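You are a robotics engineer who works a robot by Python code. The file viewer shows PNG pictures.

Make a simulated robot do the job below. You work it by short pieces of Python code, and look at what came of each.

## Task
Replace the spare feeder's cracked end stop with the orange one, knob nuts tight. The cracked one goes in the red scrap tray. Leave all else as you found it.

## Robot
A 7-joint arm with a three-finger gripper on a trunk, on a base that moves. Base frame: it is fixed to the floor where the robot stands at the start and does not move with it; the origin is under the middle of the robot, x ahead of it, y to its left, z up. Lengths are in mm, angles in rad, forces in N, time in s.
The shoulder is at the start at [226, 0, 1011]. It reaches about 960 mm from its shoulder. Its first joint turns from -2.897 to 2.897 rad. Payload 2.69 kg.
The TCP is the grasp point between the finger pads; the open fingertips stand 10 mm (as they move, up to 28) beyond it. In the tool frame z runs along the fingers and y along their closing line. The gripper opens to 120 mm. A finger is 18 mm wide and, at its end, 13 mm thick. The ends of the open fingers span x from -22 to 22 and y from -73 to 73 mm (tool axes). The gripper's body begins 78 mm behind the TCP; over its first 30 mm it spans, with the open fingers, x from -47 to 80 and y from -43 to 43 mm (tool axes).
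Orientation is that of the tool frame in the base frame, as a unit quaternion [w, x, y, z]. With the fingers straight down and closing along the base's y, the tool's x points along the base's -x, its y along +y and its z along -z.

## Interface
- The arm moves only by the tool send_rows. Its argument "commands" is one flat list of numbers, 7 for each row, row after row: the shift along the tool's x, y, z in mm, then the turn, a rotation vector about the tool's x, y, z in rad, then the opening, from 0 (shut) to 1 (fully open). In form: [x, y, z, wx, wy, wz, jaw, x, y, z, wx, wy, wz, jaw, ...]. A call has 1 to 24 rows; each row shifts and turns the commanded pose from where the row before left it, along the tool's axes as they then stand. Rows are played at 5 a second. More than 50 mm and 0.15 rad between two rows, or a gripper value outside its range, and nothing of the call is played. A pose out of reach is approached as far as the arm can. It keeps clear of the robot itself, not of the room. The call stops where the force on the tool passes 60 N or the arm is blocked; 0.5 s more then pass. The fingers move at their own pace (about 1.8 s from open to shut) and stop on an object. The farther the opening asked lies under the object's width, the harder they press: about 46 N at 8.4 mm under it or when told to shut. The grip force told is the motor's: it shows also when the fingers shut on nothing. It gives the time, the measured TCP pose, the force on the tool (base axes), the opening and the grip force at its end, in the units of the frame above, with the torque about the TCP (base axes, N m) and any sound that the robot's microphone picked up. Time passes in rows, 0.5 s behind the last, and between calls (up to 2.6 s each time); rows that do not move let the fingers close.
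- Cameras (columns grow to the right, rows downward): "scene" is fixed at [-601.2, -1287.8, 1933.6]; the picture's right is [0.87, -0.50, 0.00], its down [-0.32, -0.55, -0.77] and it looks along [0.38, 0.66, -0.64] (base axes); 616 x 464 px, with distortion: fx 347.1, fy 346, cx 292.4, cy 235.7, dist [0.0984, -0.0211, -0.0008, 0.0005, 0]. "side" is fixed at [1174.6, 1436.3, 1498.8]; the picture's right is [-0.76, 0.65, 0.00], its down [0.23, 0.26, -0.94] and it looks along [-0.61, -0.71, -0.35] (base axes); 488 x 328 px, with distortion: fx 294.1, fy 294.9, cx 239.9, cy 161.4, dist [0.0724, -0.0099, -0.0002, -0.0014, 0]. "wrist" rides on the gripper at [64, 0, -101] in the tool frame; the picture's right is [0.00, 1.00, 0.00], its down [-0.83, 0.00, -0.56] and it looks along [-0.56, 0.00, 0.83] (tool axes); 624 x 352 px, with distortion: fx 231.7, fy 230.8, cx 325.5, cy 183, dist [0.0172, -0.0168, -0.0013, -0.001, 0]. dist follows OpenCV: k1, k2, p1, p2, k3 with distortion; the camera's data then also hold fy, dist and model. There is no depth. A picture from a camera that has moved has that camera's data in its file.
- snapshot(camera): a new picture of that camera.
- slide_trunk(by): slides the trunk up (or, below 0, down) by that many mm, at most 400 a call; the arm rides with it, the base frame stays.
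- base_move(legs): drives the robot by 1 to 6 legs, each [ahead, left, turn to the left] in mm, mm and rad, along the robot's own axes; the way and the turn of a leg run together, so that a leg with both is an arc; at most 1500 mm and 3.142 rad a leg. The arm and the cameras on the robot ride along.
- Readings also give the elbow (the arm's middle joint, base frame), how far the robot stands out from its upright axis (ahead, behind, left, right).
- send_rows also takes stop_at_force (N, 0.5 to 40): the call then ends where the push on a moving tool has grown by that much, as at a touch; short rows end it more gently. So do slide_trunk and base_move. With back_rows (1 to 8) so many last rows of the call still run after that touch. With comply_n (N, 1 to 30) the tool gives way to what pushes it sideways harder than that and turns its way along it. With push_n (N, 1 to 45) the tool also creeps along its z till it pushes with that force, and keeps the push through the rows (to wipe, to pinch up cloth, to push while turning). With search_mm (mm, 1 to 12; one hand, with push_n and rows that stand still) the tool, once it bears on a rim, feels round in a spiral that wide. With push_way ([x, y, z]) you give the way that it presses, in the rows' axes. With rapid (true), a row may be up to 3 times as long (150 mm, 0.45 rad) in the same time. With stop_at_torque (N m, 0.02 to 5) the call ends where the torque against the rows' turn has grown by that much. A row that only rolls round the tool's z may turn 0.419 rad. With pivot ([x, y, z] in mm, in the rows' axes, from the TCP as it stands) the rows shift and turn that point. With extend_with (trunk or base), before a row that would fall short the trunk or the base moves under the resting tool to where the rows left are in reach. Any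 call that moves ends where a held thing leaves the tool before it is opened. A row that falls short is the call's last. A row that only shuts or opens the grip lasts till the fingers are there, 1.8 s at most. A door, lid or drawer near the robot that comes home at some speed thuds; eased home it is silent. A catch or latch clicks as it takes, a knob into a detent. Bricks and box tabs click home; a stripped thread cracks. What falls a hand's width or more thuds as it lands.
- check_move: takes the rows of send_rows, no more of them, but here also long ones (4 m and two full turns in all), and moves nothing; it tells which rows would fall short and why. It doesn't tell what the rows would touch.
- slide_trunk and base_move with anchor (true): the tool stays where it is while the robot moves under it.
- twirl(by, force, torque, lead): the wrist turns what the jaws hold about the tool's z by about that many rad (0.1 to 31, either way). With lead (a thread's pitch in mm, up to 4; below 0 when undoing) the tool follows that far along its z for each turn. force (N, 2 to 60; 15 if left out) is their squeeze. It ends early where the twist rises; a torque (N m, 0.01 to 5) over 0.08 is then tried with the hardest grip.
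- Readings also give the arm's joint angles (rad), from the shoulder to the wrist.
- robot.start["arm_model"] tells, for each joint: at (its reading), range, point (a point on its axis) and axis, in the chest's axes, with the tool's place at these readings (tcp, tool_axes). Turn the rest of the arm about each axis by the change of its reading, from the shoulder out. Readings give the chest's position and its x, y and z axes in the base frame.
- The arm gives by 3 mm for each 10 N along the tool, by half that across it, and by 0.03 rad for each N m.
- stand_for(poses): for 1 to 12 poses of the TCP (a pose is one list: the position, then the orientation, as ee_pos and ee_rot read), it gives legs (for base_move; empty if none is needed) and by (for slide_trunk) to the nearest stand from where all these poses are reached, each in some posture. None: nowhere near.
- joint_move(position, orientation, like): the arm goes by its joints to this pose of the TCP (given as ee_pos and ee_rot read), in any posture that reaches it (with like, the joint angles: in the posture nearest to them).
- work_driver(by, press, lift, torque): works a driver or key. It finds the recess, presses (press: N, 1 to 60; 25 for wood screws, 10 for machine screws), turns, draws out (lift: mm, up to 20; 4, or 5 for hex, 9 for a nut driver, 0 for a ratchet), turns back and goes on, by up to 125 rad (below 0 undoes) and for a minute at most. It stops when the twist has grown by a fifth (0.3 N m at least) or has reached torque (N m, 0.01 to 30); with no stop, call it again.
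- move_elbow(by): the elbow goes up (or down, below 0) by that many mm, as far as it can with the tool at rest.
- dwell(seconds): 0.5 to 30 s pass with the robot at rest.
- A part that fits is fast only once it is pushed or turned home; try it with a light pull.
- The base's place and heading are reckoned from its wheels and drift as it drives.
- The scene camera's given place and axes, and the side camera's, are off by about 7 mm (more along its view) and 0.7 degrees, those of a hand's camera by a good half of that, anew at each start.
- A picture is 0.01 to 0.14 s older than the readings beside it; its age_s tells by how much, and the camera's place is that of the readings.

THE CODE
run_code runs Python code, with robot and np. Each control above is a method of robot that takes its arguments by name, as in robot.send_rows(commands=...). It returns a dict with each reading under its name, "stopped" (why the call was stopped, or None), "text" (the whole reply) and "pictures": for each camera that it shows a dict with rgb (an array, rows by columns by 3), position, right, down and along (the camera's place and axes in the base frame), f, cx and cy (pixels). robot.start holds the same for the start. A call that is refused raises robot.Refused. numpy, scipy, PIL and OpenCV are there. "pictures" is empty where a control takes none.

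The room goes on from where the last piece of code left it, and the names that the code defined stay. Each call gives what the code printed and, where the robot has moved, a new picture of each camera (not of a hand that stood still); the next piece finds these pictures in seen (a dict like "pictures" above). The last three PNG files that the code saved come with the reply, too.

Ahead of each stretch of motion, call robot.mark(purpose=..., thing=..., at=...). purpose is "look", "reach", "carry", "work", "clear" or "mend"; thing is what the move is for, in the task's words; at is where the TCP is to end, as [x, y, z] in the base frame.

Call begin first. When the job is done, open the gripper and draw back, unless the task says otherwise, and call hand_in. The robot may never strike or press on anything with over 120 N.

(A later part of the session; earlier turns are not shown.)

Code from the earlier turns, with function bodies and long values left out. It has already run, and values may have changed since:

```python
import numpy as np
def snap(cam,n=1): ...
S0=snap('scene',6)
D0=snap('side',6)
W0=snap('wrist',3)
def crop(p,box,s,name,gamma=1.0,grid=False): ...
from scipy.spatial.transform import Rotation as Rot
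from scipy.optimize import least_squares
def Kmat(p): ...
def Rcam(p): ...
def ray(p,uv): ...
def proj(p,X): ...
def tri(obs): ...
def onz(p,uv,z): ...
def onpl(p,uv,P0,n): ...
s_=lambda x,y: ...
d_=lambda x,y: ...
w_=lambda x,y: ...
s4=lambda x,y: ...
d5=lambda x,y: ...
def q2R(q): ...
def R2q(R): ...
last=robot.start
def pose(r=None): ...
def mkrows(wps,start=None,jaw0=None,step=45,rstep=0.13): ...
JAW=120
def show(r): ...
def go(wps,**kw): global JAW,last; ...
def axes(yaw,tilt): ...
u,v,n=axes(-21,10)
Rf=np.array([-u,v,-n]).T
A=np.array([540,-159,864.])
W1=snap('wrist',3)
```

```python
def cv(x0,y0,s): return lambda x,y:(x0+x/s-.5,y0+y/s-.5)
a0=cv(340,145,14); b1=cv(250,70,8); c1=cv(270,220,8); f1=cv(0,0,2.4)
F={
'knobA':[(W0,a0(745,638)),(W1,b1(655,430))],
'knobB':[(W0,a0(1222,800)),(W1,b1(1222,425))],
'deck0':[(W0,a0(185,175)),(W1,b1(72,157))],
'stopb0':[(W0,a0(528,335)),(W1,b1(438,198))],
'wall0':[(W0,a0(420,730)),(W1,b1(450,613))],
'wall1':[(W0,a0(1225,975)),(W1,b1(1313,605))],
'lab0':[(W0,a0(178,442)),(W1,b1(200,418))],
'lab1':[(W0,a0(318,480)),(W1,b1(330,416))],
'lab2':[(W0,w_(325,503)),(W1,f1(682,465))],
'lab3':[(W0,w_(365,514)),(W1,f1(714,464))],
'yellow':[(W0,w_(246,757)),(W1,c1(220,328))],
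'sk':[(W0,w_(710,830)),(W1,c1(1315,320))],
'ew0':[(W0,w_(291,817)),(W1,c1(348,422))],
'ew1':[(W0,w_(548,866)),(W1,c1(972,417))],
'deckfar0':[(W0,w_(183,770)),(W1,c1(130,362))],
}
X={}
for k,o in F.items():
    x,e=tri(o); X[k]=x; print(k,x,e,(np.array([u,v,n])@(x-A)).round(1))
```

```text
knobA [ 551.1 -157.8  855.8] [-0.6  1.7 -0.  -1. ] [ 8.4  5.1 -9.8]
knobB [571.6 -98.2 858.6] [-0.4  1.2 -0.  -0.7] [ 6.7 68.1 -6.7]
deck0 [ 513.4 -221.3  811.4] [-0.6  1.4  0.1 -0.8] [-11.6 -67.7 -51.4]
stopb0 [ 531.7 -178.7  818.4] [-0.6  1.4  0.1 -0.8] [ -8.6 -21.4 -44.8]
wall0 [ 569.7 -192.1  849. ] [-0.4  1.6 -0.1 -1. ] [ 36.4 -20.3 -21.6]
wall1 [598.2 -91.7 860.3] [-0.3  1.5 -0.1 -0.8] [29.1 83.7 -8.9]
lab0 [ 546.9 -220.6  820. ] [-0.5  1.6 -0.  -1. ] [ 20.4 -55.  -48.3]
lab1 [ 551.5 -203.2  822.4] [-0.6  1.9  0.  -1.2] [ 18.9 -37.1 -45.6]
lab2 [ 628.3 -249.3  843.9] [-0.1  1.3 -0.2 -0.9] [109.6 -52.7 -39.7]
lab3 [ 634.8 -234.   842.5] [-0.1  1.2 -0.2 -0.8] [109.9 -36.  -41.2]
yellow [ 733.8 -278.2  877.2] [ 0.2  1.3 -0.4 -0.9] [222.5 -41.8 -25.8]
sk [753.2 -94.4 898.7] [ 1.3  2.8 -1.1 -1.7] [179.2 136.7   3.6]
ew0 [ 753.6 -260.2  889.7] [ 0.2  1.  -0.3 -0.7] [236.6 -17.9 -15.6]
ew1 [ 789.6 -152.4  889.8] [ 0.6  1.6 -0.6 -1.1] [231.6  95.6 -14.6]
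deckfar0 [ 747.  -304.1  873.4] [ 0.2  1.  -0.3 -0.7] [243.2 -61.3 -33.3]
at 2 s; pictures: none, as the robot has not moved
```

```python
from scipy.ndimage import map_coordinates, gaussian_filter
def edgepts(p,a,b,half=3,N=30,ch=None,sign=0):
    img=p['rgb'].astype(float); a=np.array(a,float);b=np.array(b,float)
    t=(b-a)/np.linalg.norm(b-a); nn=np.array([-t[1],t[0]]); out=[]
    ss=np.arange(-half,half+.01,.1)
    for k in np.linspace(0,1,N):
        c=a+(b-a)*k; pts=c+ss[:,None]*nn
        pr=np.array([np.mean([map_coordinates(img[...,i],[pts[:,1]+o*t[1],pts[:,0]+o*t[0]],order=3,prefilter=False) for o in(-1,0,1)],0) for i in range(3)])
        g=np.gradient(pr,axis=1)
        if ch is not None: g=np.array(ch)@g; g=np.abs(g) if sign==0 else np.clip(sign*g,0,None)
        else: g=np.linalg.norm(g,axis=0)
        i=np.argmax(g); w=np.clip(g-0.7*g[i],0,None)*(np.abs(ss-ss[i])<1.5)
        out.append(c+nn*(w@ss)/w.sum())
    return np.array(out)
def lineplane(p,pts):
    D=np.array([ray(p,q)[1] for q in pts]); N=np.linalg.svd(D)[2][-1]; return N,np.std(D@N)*p['f']
L=[(f1(624,230),f1(676,570)),(f1(739,365),f1(752,620)),(f1(978,400),f1(940,600)),(f1(1183,218),f1(1142,340))]
Ns=[]
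for a,b in L:
    N,e=lineplane(W1,edgepts(W1,a,b)); Ns.append(N); print(N.round(4),e)
def ang(d): return np.degrees([np.arctan2(d[1],d[0]),np.arcsin(d[2])]).round(2)
for idx in [(0,1,2,3),(0,3),(1,2),(0,2),(1,3)]:
    d=np.linalg.svd(np.array([Ns[i] for i in idx]))[2][-1]; d*=np.sign(d[0]); print(idx,ang(d))
Ms=[]
for a,b in [(f1(745,226),f1(1000,222)),(f1(745,346),f1(985,343)),(f1(760,631),f1(930,631)),(f1(1020,210),f1(1180,207)),(f1(400,90),f1(1200,78))]:
    N,e=lineplane(W1,edgepts(W1,a,b,half=1.6)); Ms.append(N); h=np.cross(N,[0,0,1]); h*=np.sign(h[1])/np.linalg.norm(h); print(N.round(4),e,ang(h))
# same in W0
Ns0=[]
for a,b in [(w_(405,215),w_(200,735)),(w_(475,385),w_(305,750))]:
    N,e=lineplane(W0,edgepts(W0,a,b,half=2)); Ns0.append(N); print(N.round(4),e)
d=np.linalg.svd(np.array(Ns+Ns0))[2][-1]; d*=np.sign(d[0]); print(ang(d))
```

```text
[ 0.3817  0.8848 -0.2673] 0.109349683966549
[-0.359  -0.9283  0.097 ] 0.13477519818256534
[0.2537 0.9009 0.3521] 0.12171923712000379
[0.1752 0.82   0.545 ] 0.19977243583663298
(0, 1, 2, 3) [-20.03  11.8 ]
(0, 3) [-19.97  11.96]
(1, 2) [-20.03  11.28]
(0, 2) [-20.11  11.48]
(1, 3) [-19.96  11.95]
[-0.8688  0.3084 -0.3874] 0.47804804409415247 [70.46 -0.  ]
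[-0.7767  0.2816 -0.5634] 0.02575204297158057 [70.07 -0.  ]
[ 0.4321 -0.1588  0.8877] 0.037756049008059255 [69.83 -0.  ]
[ 0.8774 -0.3012  0.3735] 0.49481398698671547 [71.05 -0.  ]
[ 0.9217 -0.3331  0.1986] 0.05026433604043113 [70.13 -0.  ]
[0.2735 0.9244 0.2659] 0.7475878778266327
[-0.2417 -0.8973 -0.3695] 0.06770450712382384
[-19.98  11.9 ]
at 2 s; pictures: none, as the robot has not moved
```

```python
u,v,n=axes(-20,12)
Rf=np.array([-u,v,-n]).T
A=np.array([548,-158,860.])
W1['tp']=pose(); W0['tp']=pose(robot.start)
robot.mark(purpose='reach',thing='first knob nut',at=[float(x) for x in A+n*48])
r=go([(A+n*48,Rf,46)])
def wsnap(k=3):
    global last
    ims=[]
    for i in range(k):
        r=robot.snapshot(camera='wrist'); p=r['pictures']['wrist']; ims.append(p['rgb'].astype(float))
    p=dict(p); p['rgb']=np.clip(np.mean(ims,0),0,255).astype(np.uint8)
    if 'ee_pos' in r: last=r
    p['tp']=pose(); p['w']=last['width']; return p
W2=wsnap(); S2=snap('scene',3); D2=snap('side',3)
print(W2['tp'],W2['w'],W2['position'])
crop(W2,(200,60,500,260),5,'a.png',0.7)
crop(W1,(150,110,550,300),4,'b.png',0.7)
crop(D2,(115,130,175,200),16,'c.png',0.7)
```

```text
time_s: 2.5
ee_pos: [537.9, -155.1, 906.5]
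ee_rot: [0.102, 0.172, 0.98, -0.017]
force: [0.1, 0.0, 0.5]
ft_torque: [0.02, -0.01, -0.02]
width: 45.7
finger_force: 0.1
joint angles: [-0.761, 1.738, 1.213, 2.405, 1.393, 1.632, 1.81]
elbow: [503.1, 217.0, 1086.5]
joints allow a turn about the tool's z of: [1.222, -4.887]
trunk travel left (down, up): [-588.0, 25.0]
robot x, y, heading: [-0.2, -1.9, 0.003]
stands out: [579.0, 306.0, 306.0, 306.0]
chest position: [127.3, -0.4, 1012.5]
chest axes: [[1.0, 0.0, 0.0], [0.0, 1.0, 0.0001], [0.0, -0.0001, 1.0]]
(array([ 537.9, -155.1,  906.5]), array([[-0.92007811,  0.34035758,  0.1939407 ],
       [ 0.33342627,  0.94029442, -0.06836172],
       [-0.20562879,  0.0017668 , -0.97862847]])) 45.7 [ 459.  -125.7  992.5]
at 2 s; pictures: scene, wrist, side, a.png, b.png, c.png
```

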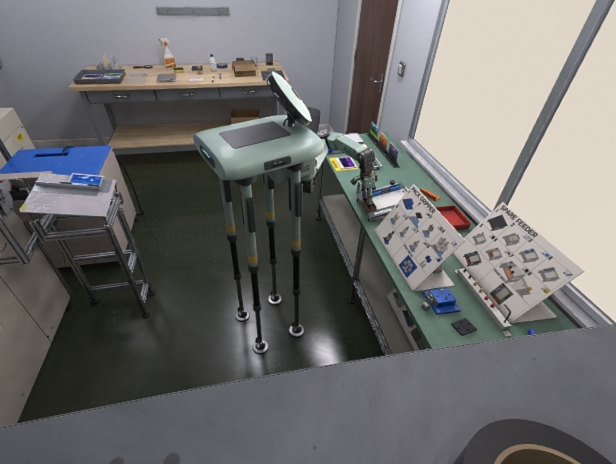

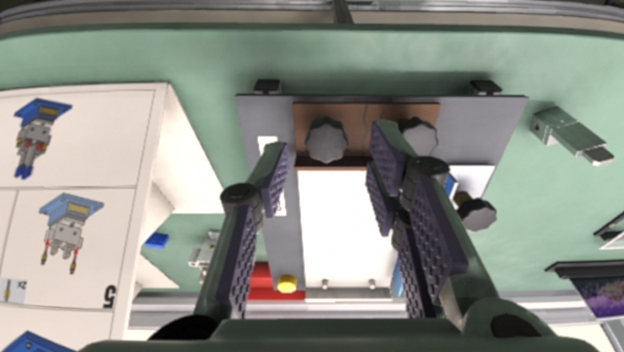

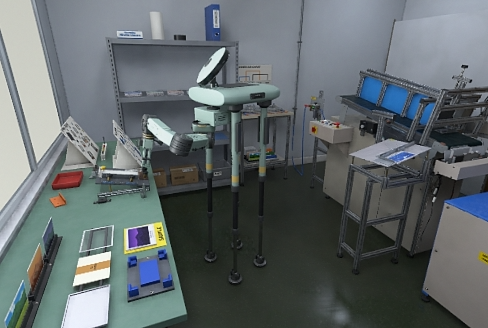

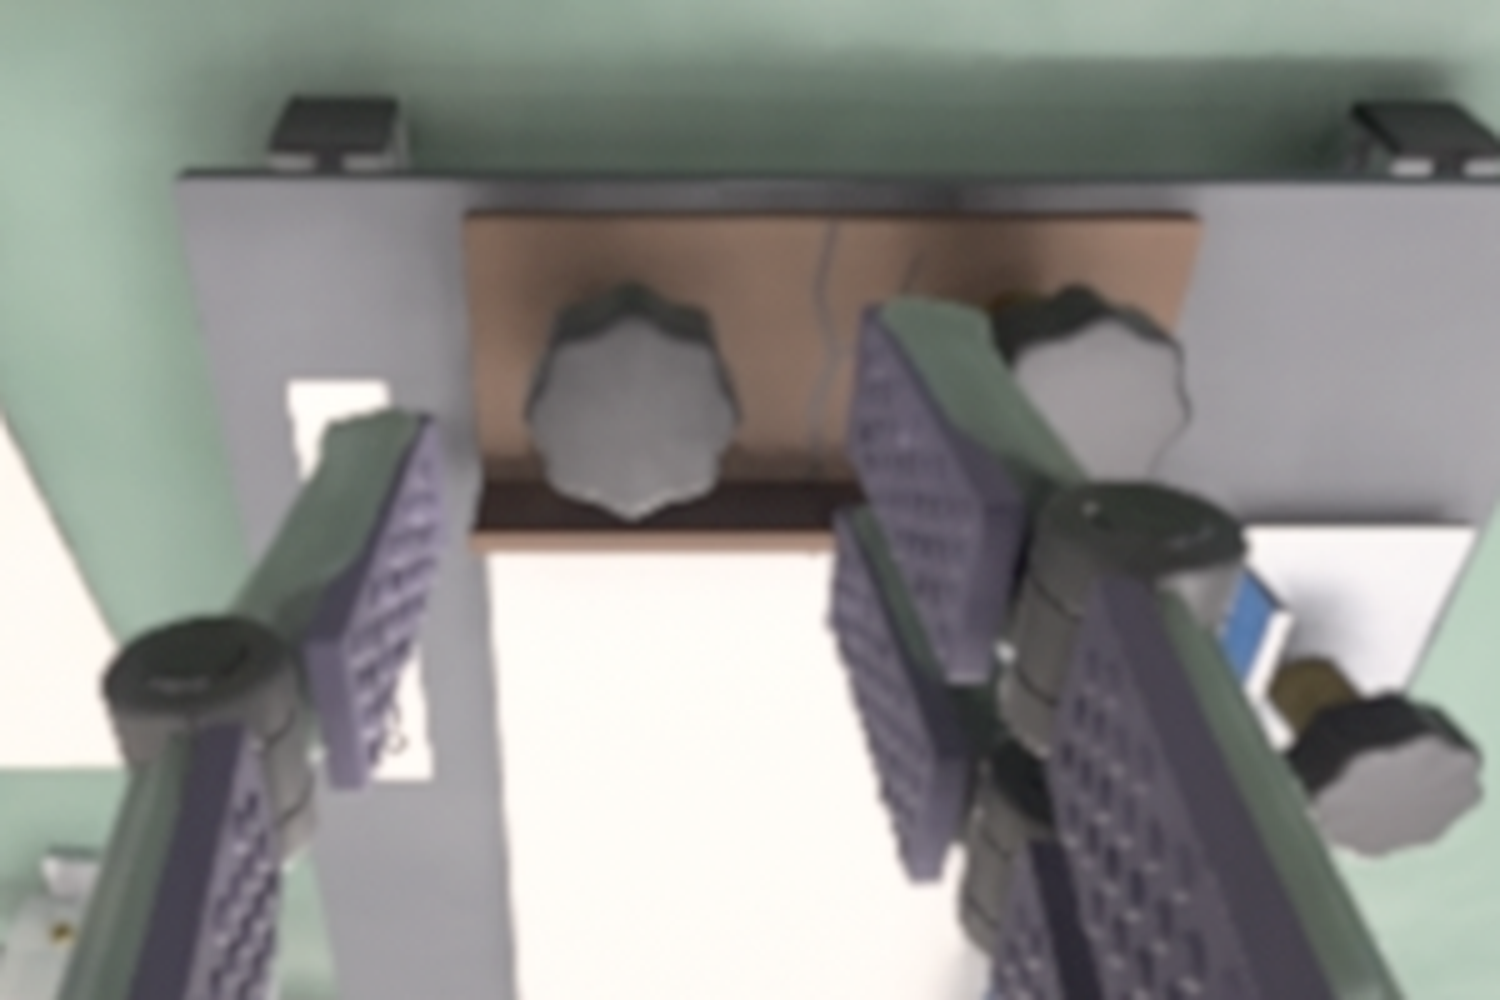

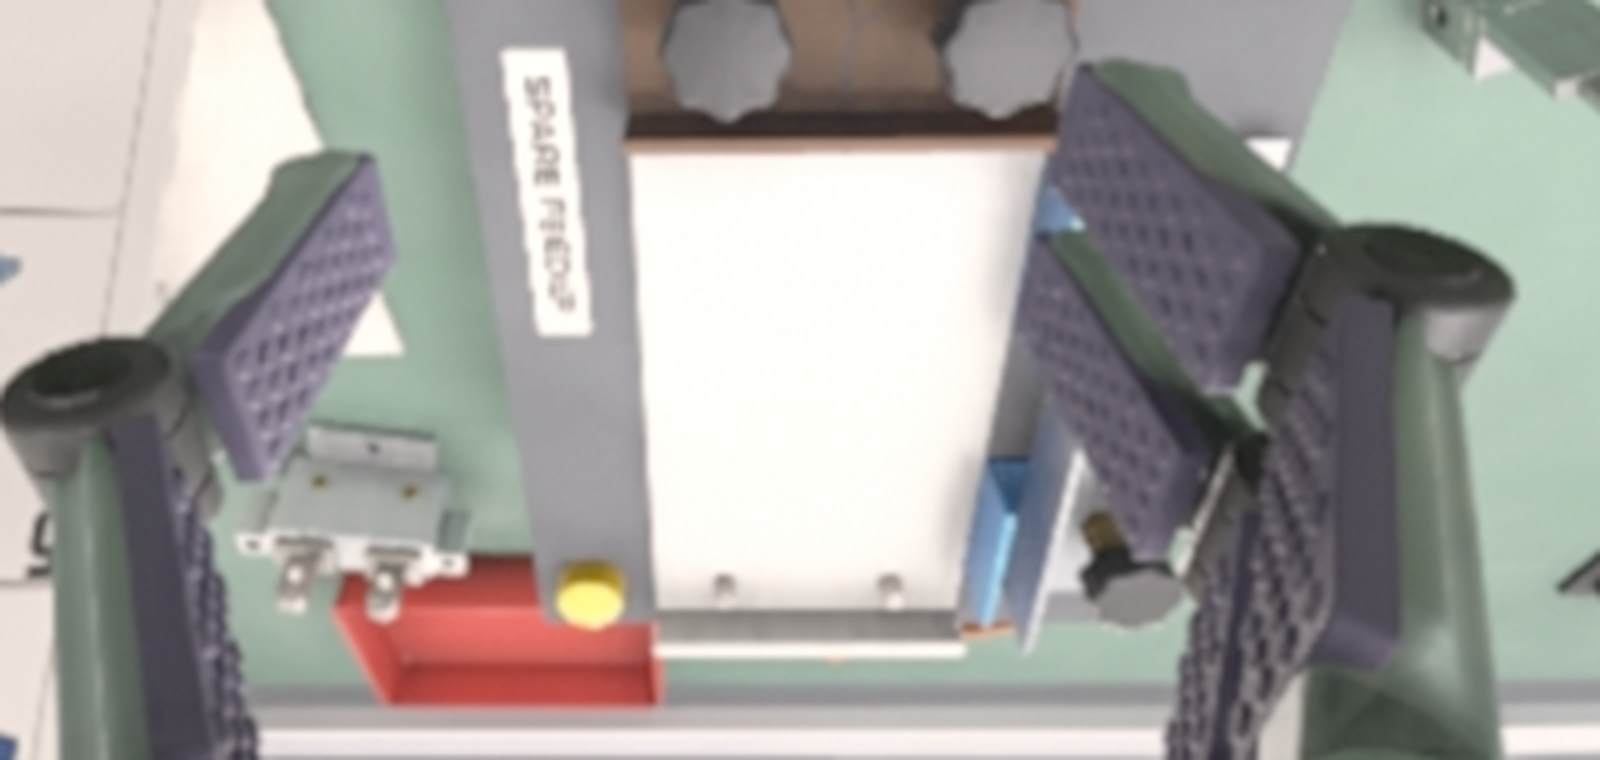

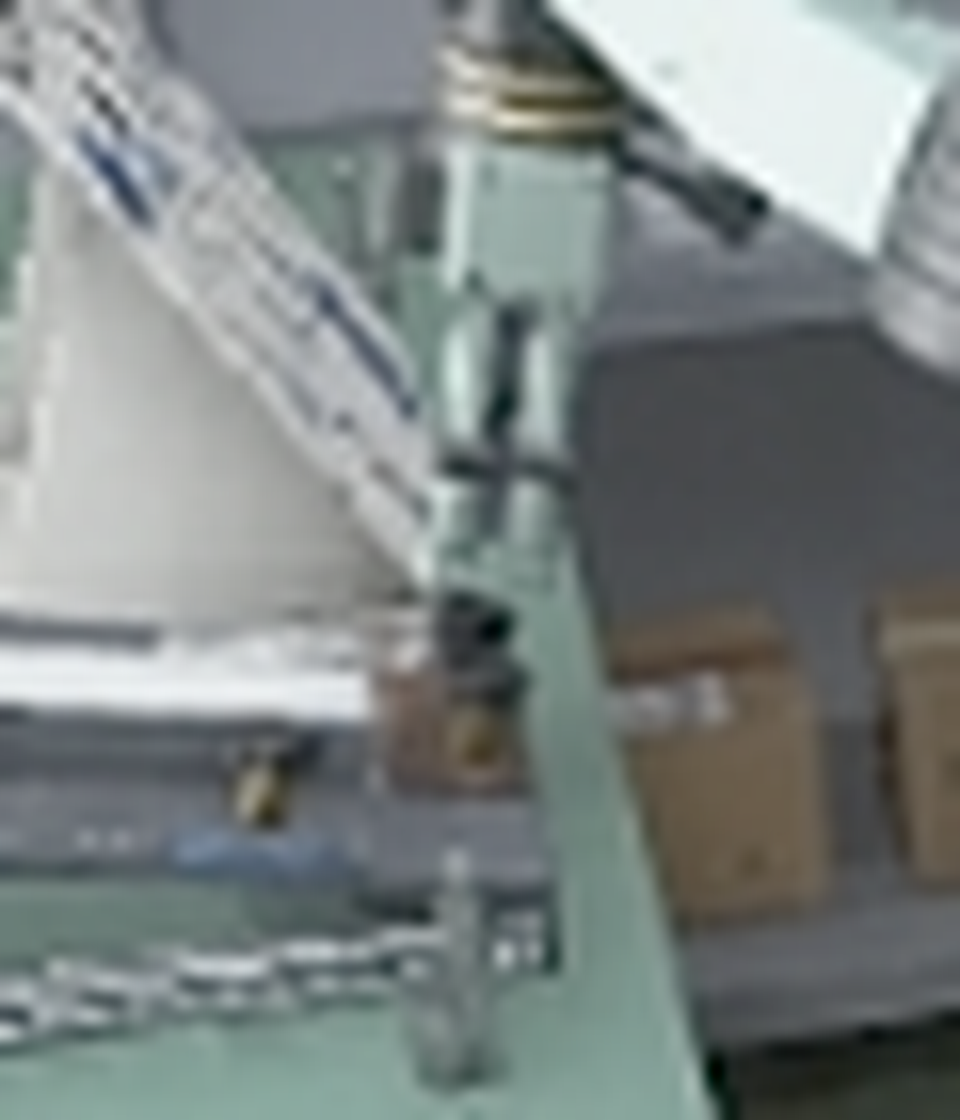

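```python
crop(W0,(180,120,500,260),5,'a.png',0.6)
crop(W2,(250,110,410,200),10,'b.png',0.6)
crop(W2,(260,170,540,310),5.5,'c.png',0.9)
for W in (W0,W1,W2):
    p,R=W['tp']; print((R.T@(W['position']-p)).round(2),(R.T@Rcam(W)).round(4).tolist())
```

```text
[  63.29   -1.63 -100.93] [[0.0072, -0.8327, -0.5536], [1.0, 0.0077, 0.0015], [0.003, -0.5536, 0.8328]]
[  65.04    0.4  -101.15] [[0.006, -0.8321, -0.5547], [1.0, 0.0052, 0.003], [0.0004, -0.5547, 0.8321]]
[  64.71    0.94 -101.47] [[0.0066, -0.8322, -0.5545], [1.0, 0.0056, 0.0035], [0.0002, -0.5545, 0.8322]]
at 2 s; pictures: a.png, b.png, c.png
```

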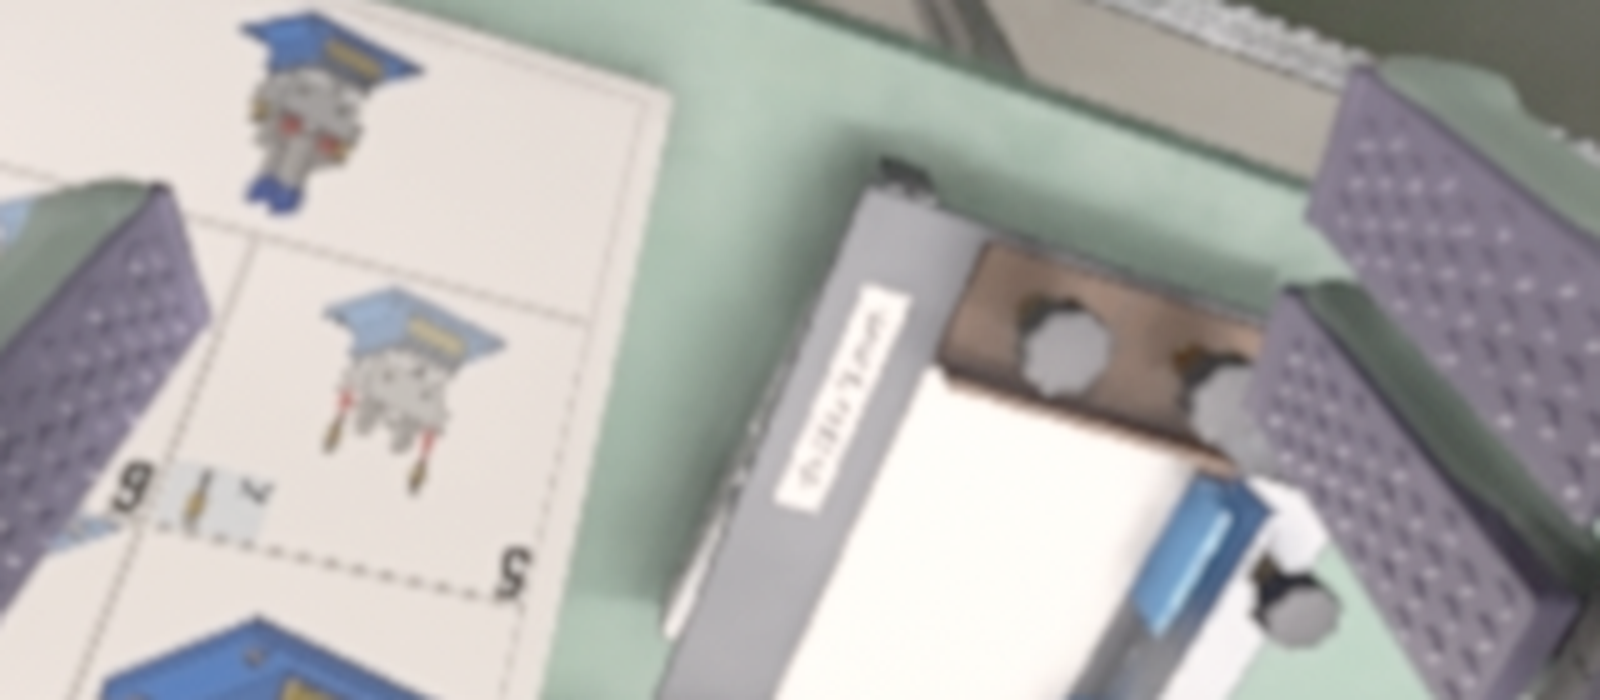

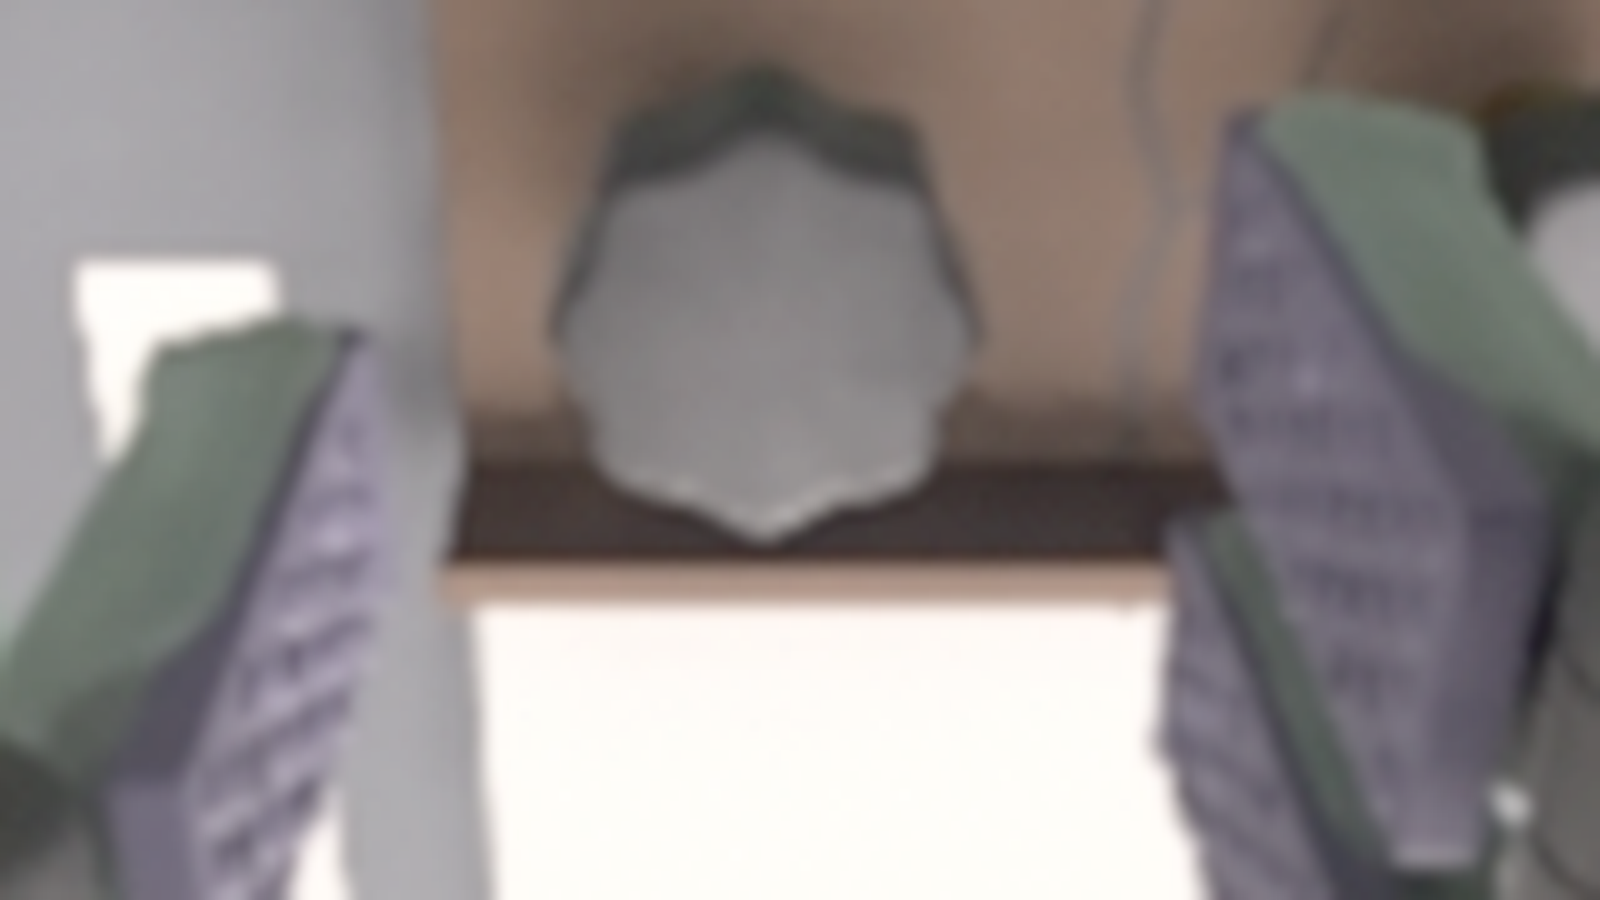

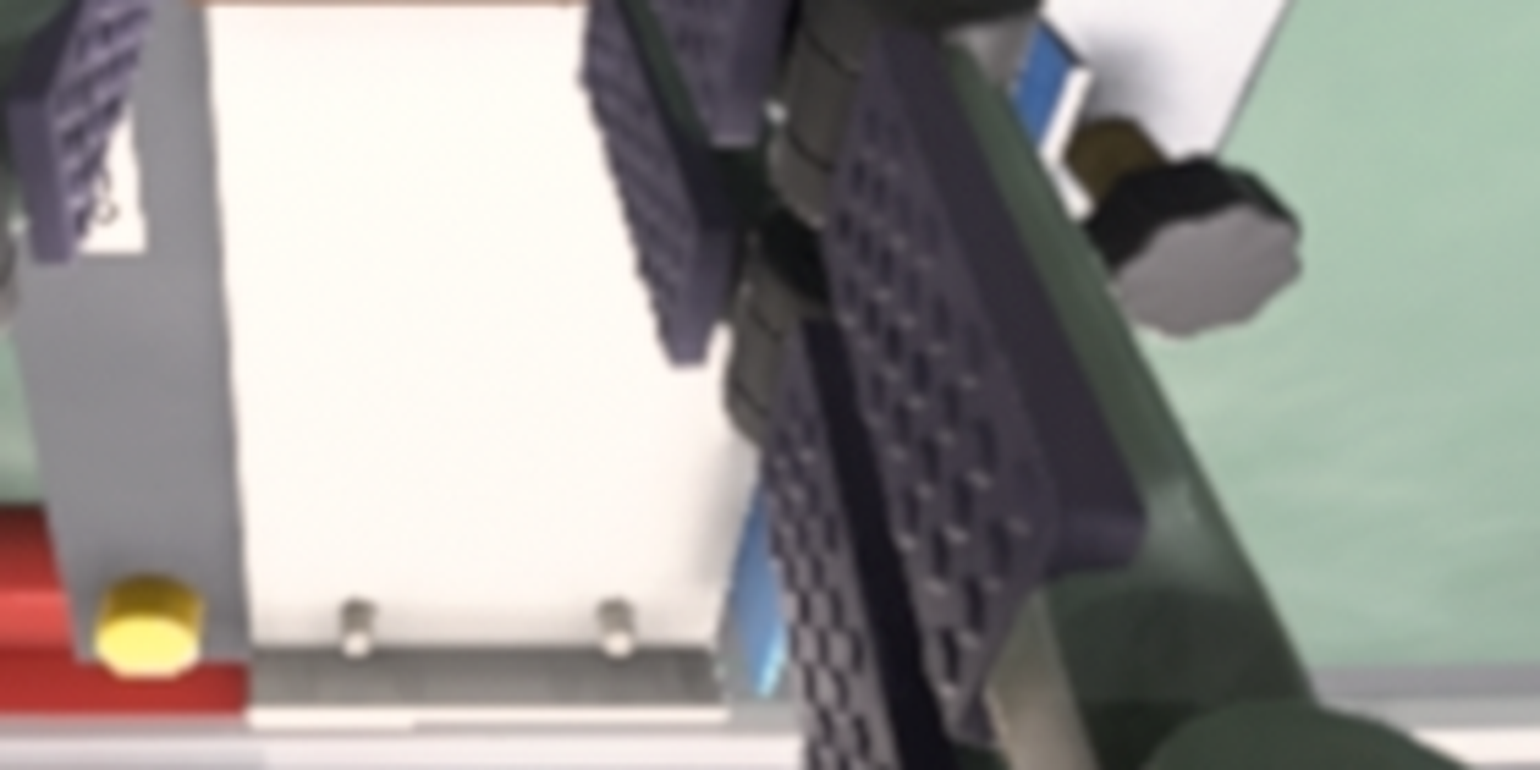

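```python
g0=cv(180,120,5); g1=cv(150,110,4); a2=cv(200,60,5); b2=cv(250,110,10); c2=cv(260,170,5.5)
W0['w']=120; W1['w']=95.2
views={'0':W0,'1':W1,'2':W2}
OBS={
'knobA':{'0':a0(745,638),'1':b1(655,433),'2':b2(767,348)},
'knobAfar':{'0':a0(693,762),'1':b1(654,570),'2':b2(765,545)},
'knobAnear':{'1':b1(655,293),'2':b2(768,128)},
'knobB':{'0':a0(1222,800),'1':b1(1222,427)},
'deck0':{'0':a0(185,175),'1':b1(72,157),'2':a2(178,179)},
'deck1':{'1':f1(1187,208),'2':(528.7,97)},
'stopb0':{'0':a0(528,335),'1':b1(438,198),'2':a2(466,219)},
'stopb1':{'1':b1(1385,186),'2':a2(1202,222)},
'wall0':{'0':a0(420,730),'1':b1(450,613),'2':b2(445,583)},
'wall1':{'0':a0(1225,975),'1':b1(1313,605)},
'lab0':{'0':a0(178,442),'1':b1(200,418),'2':b2(73,260)},
'lab1':{'0':a0(318,480),'1':b1(330,416),'2':b2(275,260)},
'lab3':{'0':w_(365,514),'1':g1(592,335),'2':c2(146,252)},
'yellow':{'0':w_(246,757),'1':c1(220,328),'2':c2(148,645)},
'sk':{'0':w_(710,830),'1':c1(1315,320)},
'skn':{'0':w_(853,615),'2':c2(1205,270)},
'ew0':{'0':w_(291,817),'1':c1(348,422),'2':c2(247,716)},
'ew1':{'0':w_(548,866),'1':c1(972,417),'2':c2(728,713)},
'pin0':{'1':c1(491,322),'2':c2(357,645)},
'pin1':{'1':c1(828,322),'2':c2(619,645)},
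'deckfar0':{'0':w_(183,770),'1':c1(130,362),'2':c2(76,661)},
'board':{'0':g0(672,93),'1':f1(487,196),'2':(167.5,82.5)},
}
FO={'0':[(-1,1,g0(168,187)),(-1,-1,g0(212,318)),(1,3,g0(1355,66)),(1,2,g0(1305,217)),(1,-2,g0(1283,290)),(1,-3,g0(1246,412))],
    '1':[(-1,1,g1(373,157)),(-1,-1,g1(398,258)),(1,3,g1(1078,66)),(1,-2,g1(1038,237)),(1,-3,g1(1016,322))],
    '2':[(-1,1,b2(372,332)),(1,3,b2(1228,120)),(1,2,b2(1196,390)),(1,-2,b2(1170,522)),(1,-3,b2(1152,745))]}
Rc0=np.array([[0,-0.8321,-0.5547],[1,0,0],[0,-0.5547,0.8321]]); Rc0=Rot.from_matrix(Rc0).as_matrix(); tc0=np.array([64,0,-101.])
def camfrom(W,he,dp=np.zeros(6),tp=None):
    p,R=tp if tp is not None else W['tp']
    R=R@Rot.from_rotvec(dp[3:]).as_matrix(); p=p+dp[:3]
    Rc=R@Rot.from_rotvec(he[3:]).as_matrix()@Rc0
    q=dict(W); q['position']=p+R@(tc0+he[:3]); q['right'],q['down'],q['along']=Rc.T; return q
I0=(np.zeros(3),np.eye(3))
def BA(OBS,FO,views,sp=0.5,sr=0.002,verbose=True):
    vk=list(views); fk=list(OBS); gk=list(FO)
    X0=[tri([(camfrom(views[k],np.zeros(6)),uv) for k,uv in OBS[f].items()])[0] for f in fk]
    x0=np.concatenate([np.zeros(6),np.zeros(6*len(vk)),np.ravel(X0),[9,13,0],[20]*len(gk)])
    def un(x):
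        i=6+6*len(vk); j=i+3*len(fk)
        return x[:6],dict(zip(vk,x[6:i].reshape(-1,6))),dict(zip(fk,x[i:j].reshape(-1,3))),x[j:j+3],dict(zip(gk,x[j+3:]))
    def res(x):
        he,dp,X,(hw,off,dy),zt=un(x); r=[he[:3]/2.5,he[3:]/0.006,[(hw-9)/.7,(off-13)/.5,dy/1.]]
        C={k:camfrom(views[k],he,dp[k]) for k in vk}
        for k in vk: r+=[dp[k][:3]/sp,dp[k][3:]/sr]
        for f in fk:
            for k,uv in OBS[f].items(): r.append((proj(C[k],X[f])-uv)/0.35)
        for k in gk:
            c=camfrom(views[k],he,tp=I0)
            for s,i,uv in FO[k]:
                xx={1:hw,2:off-hw,3:off+hw}[abs(i)]*np.sign(i)
                r.append((proj(c,[xx,s*(views[k]['w']/2+dy),zt[k]])-uv)/0.6)
        return np.concatenate(r)
    s=least_squares(res,x0,loss='soft_l1',x_scale='jac'); he,dp,X,fg,zt=un(s.x)
    cov=np.linalg.inv(s.jac.T@s.jac); sd=np.sqrt(np.diag(cov))
    if verbose:
        print('cost',s.cost,len(s.fun),'he',he[:3].round(2),np.degrees(he[3:]).round(2),'sd',sd[:3].round(2),np.degrees(sd[3:6]).round(2)); print('fg',fg.round(2),{k:round(z,1) for k,z in zt.items()})
        for k in vk: print(k,dp[k][:3].round(2),np.degrees(dp[k][3:]).round(2))
    return he,dp,X,un(sd)[2]
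he,dp,X,SD=BA(OBS,FO,views)
M=np.array([u,v,n])
for k in X: print(k,X[k].round(1),(M@(X[k]-X['knobA'])).round(1),SD[k].round(1))
```

```text
cost 26.359797126416474 173 he [ 4.13 -1.08 -0.69] [ 0.14 -0.54  0.15] sd [0.71 0.63 2.53] [0.21 0.27 0.14]
fg [ 8.71 13.5   2.33] {'0': np.float64(11.0), '1': np.float64(21.7), '2': np.float64(29.6)}
0 [ 0.18 -0.1   0.14] [-0.05 -0.06  0.  ]
1 [-0.62 -0.01 -0.49] [0.02 0.06 0.01]
2 [0.25 0.12 0.24] [ 0.04 -0.04  0.  ]
knobA [ 546.9 -159.3  861. ] [0. 0. 0.] [1.3 0.6 2.9]
knobAfar [ 560.6 -164.4  865.5] [15.3 -0.1  1.4] [1.4 0.6 2.9]
knobAnear [ 534.5 -154.7  854.5] [-14.3   0.1  -3.6] [2.2 0.9 4.6]
knobB [ 566.5 -101.1  864.8] [-0.7 61.4  4. ] [1.9 0.7 3.5]
deck0 [ 509.7 -221.7  816.1] [-22.7 -71.3 -41.1] [1.1 0.9 2.9]
deck1 [587.3  -7.6 820.3] [-22.2 156.4 -36.9] [3.1 2.6 5. ]
stopb0 [ 527.8 -179.7  823.8] [-18.5 -25.7 -34.2] [1.2 0.8 3. ]
stopb1 [570.4 -71.8 818.9] [-16.5  90.3 -39.5] [3.1 1.5 5.4]
wall0 [ 565.3 -193.5  853.6] [ 26.8 -25.9 -13.3] [1.3 0.8 2.8]
wall1 [593.  -94.8 865.9] [21.8 76.3  0.4] [2.3 0.8 3.5]
lab0 [ 543.2 -221.3  824.6] [  9.8 -59.5 -39.3] [1.2 0.9 2.9]
lab1 [ 547.8 -204.   827.1] [  8.7 -41.7 -36.6] [1.3 0.9 3. ]
lab3 [ 632.4 -236.2  844.9] [101. -43. -38.] [1.7 1.1 2.9]
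yellow [ 731.8 -281.9  880.1] [214.9 -51.9 -26.2] [2.1 1.3 2.9]
sk [759.6 -96.7 898.3] [182.3 131.6  -0.7] [4.8 1.2 3.5]
skn [653.  -60.4 877.5] [ 67.8 129.2   2.4] [3.7 1.5 3.5]
ew0 [ 752.4 -264.3  892. ] [230.4 -28.4 -17.3] [2.5 1.3 2.9]
ew1 [ 791.7 -156.3  891.3] [230.3  86.5 -18. ] [3.1 1.  3. ]
pin0 [ 742.  -232.4  882.9] [208.3  -2.  -22. ] [4.8 2.  3.4]
pin1 [ 765.  -175.7  882. ] [210.3  59.2 -23.2] [5.3 1.3 3.5]
deckfar0 [ 743.7 -307.9  876.9] [233.9 -72.3 -33.5] [2.3 1.4 2.9]
board [ 489.  -287.4  785. ] [ -26.2 -140.2  -72.2] [1.2 1.1 2.9]
at 2 s; pictures: none, as the robot has not moved
```

```python
OBS.pop('wall1')
he,dp,X,SD=BA(OBS,FO,views,verbose=False)
C={k:camfrom(views[k],he,dp[k]) for k in views}
A=X['knobA']; print(A,he[:3])
fl=lambda x:(M@(x-A)).round(1)
for k in ['deck0','lab0','lab1','lab3','stopb0','wall0','knobB']: print(k,fl(X[k]))
for nb in (-33,-35,-37):
  print('nb',nb)
  for k,pb,pt,po,pn in [('2',b2(600,465),b2(600,565),b2(600,604),a2(560,217)),('1',b1(560,545),b1(560,598),b1(560,628),b1(560,197))]:
    xb=onpl(C[k],pb,A+n*nb,n); xt=onpl(C[k],pt,xb,u); xo=onpl(C[k],po,xt,n); print(k,fl(xb),fl(xt),fl(xo),fl(onpl(C[k],pn,A+n*nb,n)))
# knob outline on its top plane
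pts=[b2(768,128),b2(922,188),b2(978,345),b2(930,483),b2(765,545),b2(600,478),b2(556,345),b2(612,188)]
K=np.array([onpl(C['2'],q,A,n) for q in pts]); print([fl(x) for x in K],fl(K.mean(0)))
print('head bottom',fl(onpl(C['2'],b2(768,62),K[0],u)))
p,R=pose(); print('knob in tool',R.T@(K.mean(0)-p))
print('B',fl(onpl(C['1'],b1(1222,427),A,n)),'stop',[fl(onpl(C['2'],q,A-35*n,n)) for q in (a2(466,219),a2(1202,222))])
```

```text
[ 546.86270531 -159.26856661  861.25959306] [ 4.19418974 -1.14543971 -0.68172657]
deck0 [-22.6 -71.2 -41.1]
lab0 [  9.8 -59.5 -39.3]
lab1 [  8.8 -41.7 -36.6]
lab3 [101.  -43.  -38.1]
stopb0 [-18.5 -25.7 -34.1]
wall0 [ 26.8 -25.8 -13.4]
knobB [-0.8 61.3  4.1]
nb -33
2 [ 26.4 -14.6 -33. ] [ 26.4 -13.5 -15.5] [ 30.1 -13.7 -15.5] [-19.1 -11.2 -33. ]
1 [ 25.6 -12.4 -33. ] [ 25.6 -11.8 -14.9] [ 29.7 -12.  -14.9] [-18.5 -10.9 -33. ]
nb -35
2 [ 27.4 -14.7 -35. ] [ 27.4 -13.7 -17.3] [ 31.2 -13.8 -17.3] [-18.6 -11.3 -35. ]
1 [ 26.4 -12.5 -35. ] [ 26.4 -11.9 -16.8] [ 30.5 -12.1 -16.8] [-18.1 -11.  -35. ]
nb -37
2 [ 28.5 -14.9 -37. ] [ 28.5 -13.8 -19.1] [ 32.3 -14.  -19.1] [-18.  -11.4 -37. ]
1 [ 27.2 -12.6 -37. ] [ 27.2 -12.  -18.6] [ 31.3 -12.2 -18.6] [-17.7 -11.  -37. ]
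[array([-15.6,   0.1,   0. ]), array([-11.5,  10.3,  -0. ]), array([-0.1, 14.6,  0. ]), array([10.7, 11.7, -0. ]), array([15.8, -0.1, -0. ]), array([ 10.3, -12. ,   0. ]), array([ -0.1, -14.6,  -0. ]), array([-11.5, -10.3,   0. ])] [-0.2 -0.1  0. ]
head bottom [-15.6   0.1 -13.5]
knob in tool [-0.08351234 -1.00096916 46.29722858]
B [ 0.4 62.5 -0. ] stop [array([-18.3, -25.8, -35. ]), array([-17.6,  88. , -35. ])]
at 2 s; pictures: none, as the robot has not moved
```

```python
A=K.mean(0); B=A+62*v
GA=A+n*19.8
robot.mark(purpose='reach',thing='first knob nut',at=[float(x) for x in GA])
r=go([(GA,Rf,40,14)],stop_at_force=8)
W3=wsnap(); crop(W3,(230,90,430,230),7,'a.png',0.6)
```

```text
time_s: 4.0
ee_pos: [541.4, -156.4, 881.6]
ee_rot: [0.1, 0.171, 0.98, -0.017]
force: [-0.4, -0.1, -0.2]
ft_torque: [-0.01, 0.0, -0.04]
width: 39.9
finger_force: 0.0
joint angles: [-0.756, 1.712, 1.288, 2.417, 1.464, 1.602, 1.805]
elbow: [512.0, 217.9, 1070.7]
joints allow a turn about the tool's z of: [1.222, -4.887]
trunk travel left (down, up): [-588.0, 25.0]
robot x, y, heading: [-0.2, -1.9, 0.003]
stands out: [582.0, 306.0, 306.0, 306.0]
chest position: [127.3, -0.4, 1012.5]
chest axes: [[1.0, 0.0, 0.0], [0.0, 1.0, 0.0], [0.0, 0.0, 1.0]]
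at 4 s; pictures: scene, wrist, side, a.png
```

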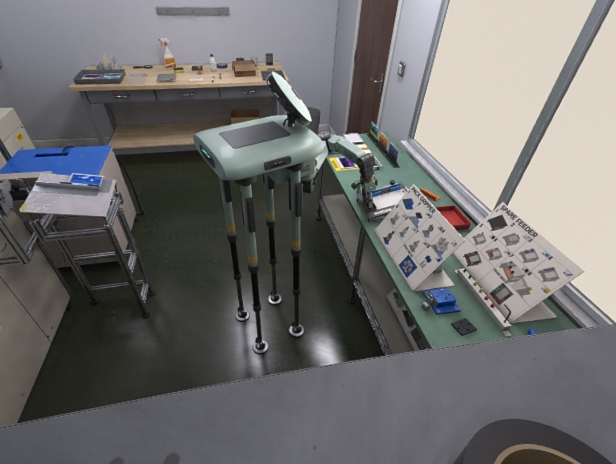

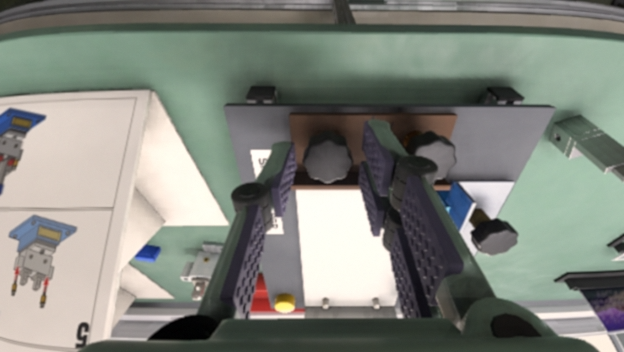

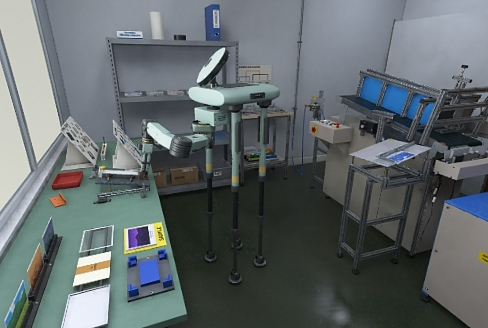

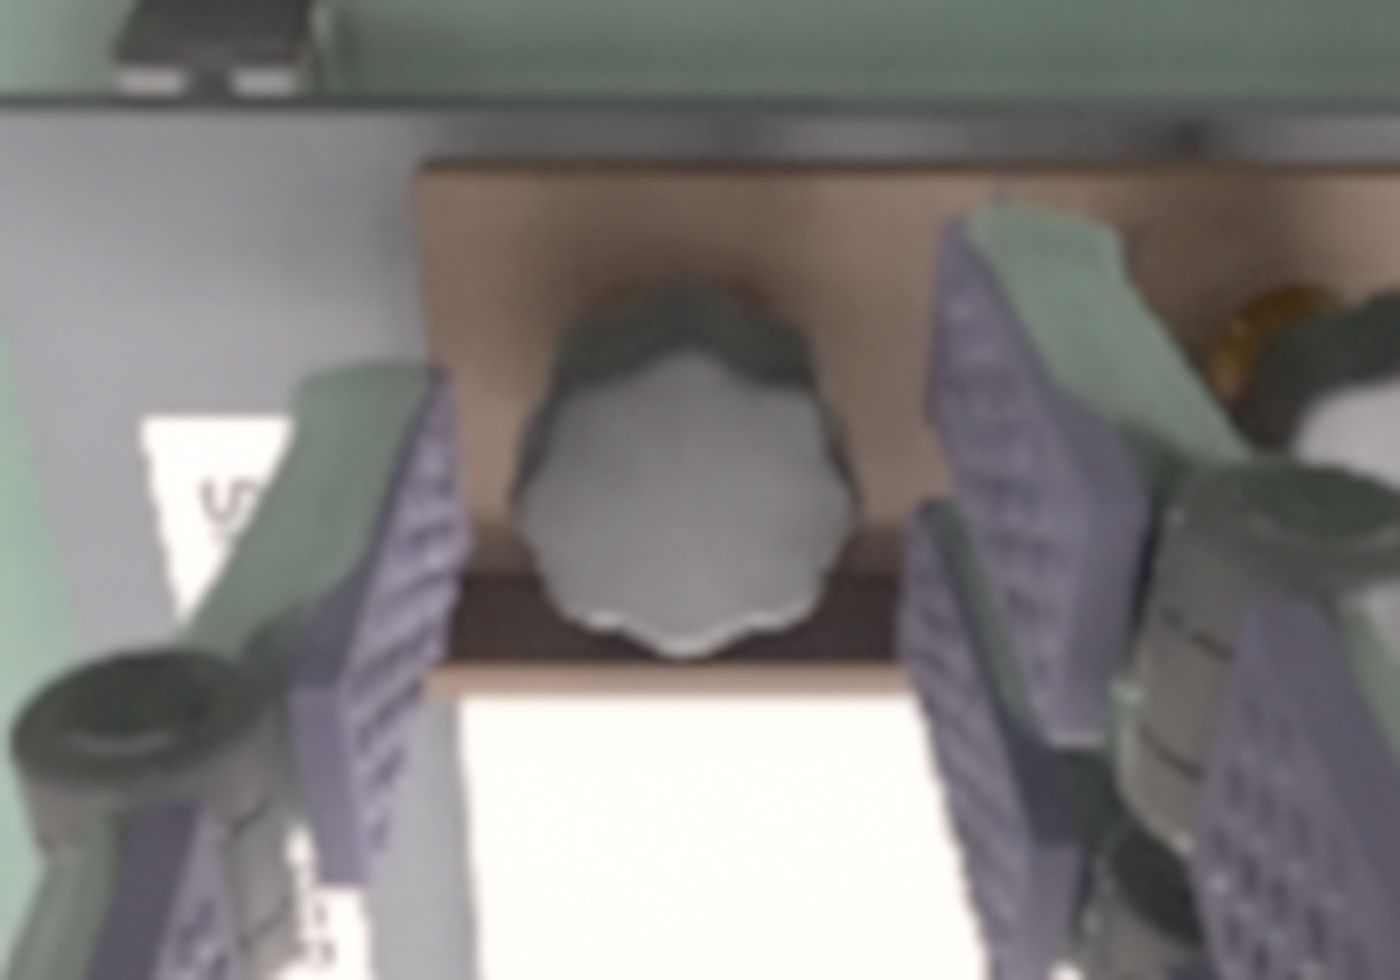

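```python
a3=cv(230,90,7); views['3']=W3
for k,q in {'knobA':a3(687,508),'knobAfar':a3(683,660),'knobAnear':a3(690,345),'stopb0':a3(420,175),'wall0':a3(425,680),'lab0':a3(138,417),'deck0':(224.7,105.5),'deck1':(554.5,107),'stopb1':(456.5,115),'yellow':(284.5,306),'board':(150,89.5)}.items(): OBS[k]['3']=q
FO['3']=[(-1,1,a3(452,372)),(-1,-1,a3(472,548)),(1,3,a3(942,222)),(1,2,a3(925,412)),(1,-2,a3(917,505)),(1,-3,a3(895,650))]
he,dp,X,SD=BA(OBS,FO,views)
C={k:camfrom(views[k],he,dp[k]) for k in views}
for k in ['knobA','knobAfar','knobAnear','knobB','deck0','deck1','lab0','lab1','lab3','stopb0','stopb1','wall0']: print(k,X[k].round(1),(M@(X[k]-X['knobA'])).round(1))
ct=camfrom(W3,he,tp=I0)
p,R=pose(); R=R@Rot.from_rotvec(dp['3'][3:]).as_matrix(); kt=R.T@(X['knobA']-p-dp['3'][:3]); print('knob in tool',kt)
pts=[a3(690,345),a3(815,393),a3(855,510),a3(800,622),a3(683,660),a3(566,617),a3(517,505),a3(560,390)]
Kt=np.array([onz(ct,q,kt[2]) for q in pts]); print(Kt.round(1),Kt.mean(0))
```

```text
cost 48.57020177123865 209 he [ 2.   -1.22 -0.71] [ 0.08 -0.45  0.16] sd [0.64 0.59 2.54] [0.2  0.25 0.13]
fg [ 8.46 13.06  0.65] {'0': np.float64(7.9), '1': np.float64(18.0), '2': np.float64(25.8), '3': np.float64(26.5)}
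0 [ 0.17 -0.16  0.1 ] [-0.06 -0.06  0.05]
1 [-1.02  0.25 -0.62] [ 0.03  0.11 -0.05]
2 [-0.09  0.42  0.13] [ 0.09  0.05 -0.05]
3 [ 0.57 -0.62  0.17] [-0.04 -0.14  0.08]
knobA [ 548.2 -159.6  861.1] [0. 0. 0.]
knobAfar [ 562.1 -164.8  865.3] [15.4 -0.2  1. ]
knobAnear [ 534.2 -154.3  858. ] [-15.3   0.1   0. ]
knobB [ 567.6 -101.5  865. ] [-0.8 61.3  4.2]
deck0 [ 511.  -221.7  816.8] [-22.7 -71.1 -40.5]
deck1 [589.3  -6.9 819. ] [-22.  157.5 -38.4]
lab0 [ 544.1 -221.3  825.6] [  9.5 -59.4 -38.4]
lab1 [ 548.9 -204.1  827.6] [  8.6 -41.6 -36.1]
lab3 [ 633.6 -236.3  844.9] [100.8 -42.9 -38. ]
stopb0 [ 528.8 -179.9  824.5] [-18.6 -25.7 -33.5]
stopb1 [568.5 -73.3 824.2] [-17.9  88.  -33.9]
wall0 [ 565.9 -193.7  854.7] [ 26.4 -26.  -12.2]
knob in tool [-2.34927867 -0.31976514 21.57884676]
[[ 12.9  -0.1  21.6]
 [  8.6  10.3  21.6]
 [ -2.5  14.3  21.6]
 [-14.1  10.   21.6]
 [-18.2  -0.6  21.6]
 [-13.5 -11.2  21.6]
 [ -1.9 -15.   21.6]
 [  8.9 -10.8  21.6]] [-2.46719045 -0.38824021 21.57884676]
at 4 s; pictures: none, as the robot has not moved
```

```python
robot.mark(purpose='reach',thing='first knob nut',at=[543.8,-157.5,878.5])
r=robot.send_rows(commands=[-1.8,-0.3,3.5,0,0,0,38/120, 0,0,0,0,0,0,24/120, 0,0,0,0,0,0,24/120,0,0,0,0,0,0,24/120]); last=r; JAW=24; print(r['text'])
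p,R=pose(); print('F tool',R.T@np.array(r['force']))
W4=wsnap(); crop(W4,(230,90,430,230),7,'a.png',0.6)
```

```text
time_s: 5.2
ee_pos: [543.8, -158.3, 878.6]
ee_rot: [0.103, 0.171, 0.98, -0.019]
force: [1.0, 1.0, 0.0]
mean force: [0.66, 0.7, -0.01]
ft_torque: [0.05, 0.01, 0.0]
width: 27.9
finger_force: 14.3
joint angles: [-0.754, 1.71, 1.299, 2.416, 1.48, 1.595, 1.806]
elbow: [506.2, 218.2, 1069.6]
joints allow a turn about the tool's z of: [1.047, -4.887]
trunk travel left (down, up): [-588.0, 25.0]
robot x, y, heading: [-0.2, -1.9, 0.003]
stands out: [583.0, 306.0, 306.0, 306.0]
chest position: [127.3, -0.4, 1012.5]
chest axes: [[1.0, 0.0, -0.0001], [0.0, 1.0, 0.0], [0.0001, 0.0, 1.0]]
F tool [-0.58930493  1.2796991   0.12284094]
at 5 s; pictures: scene, wrist, side, a.png
```

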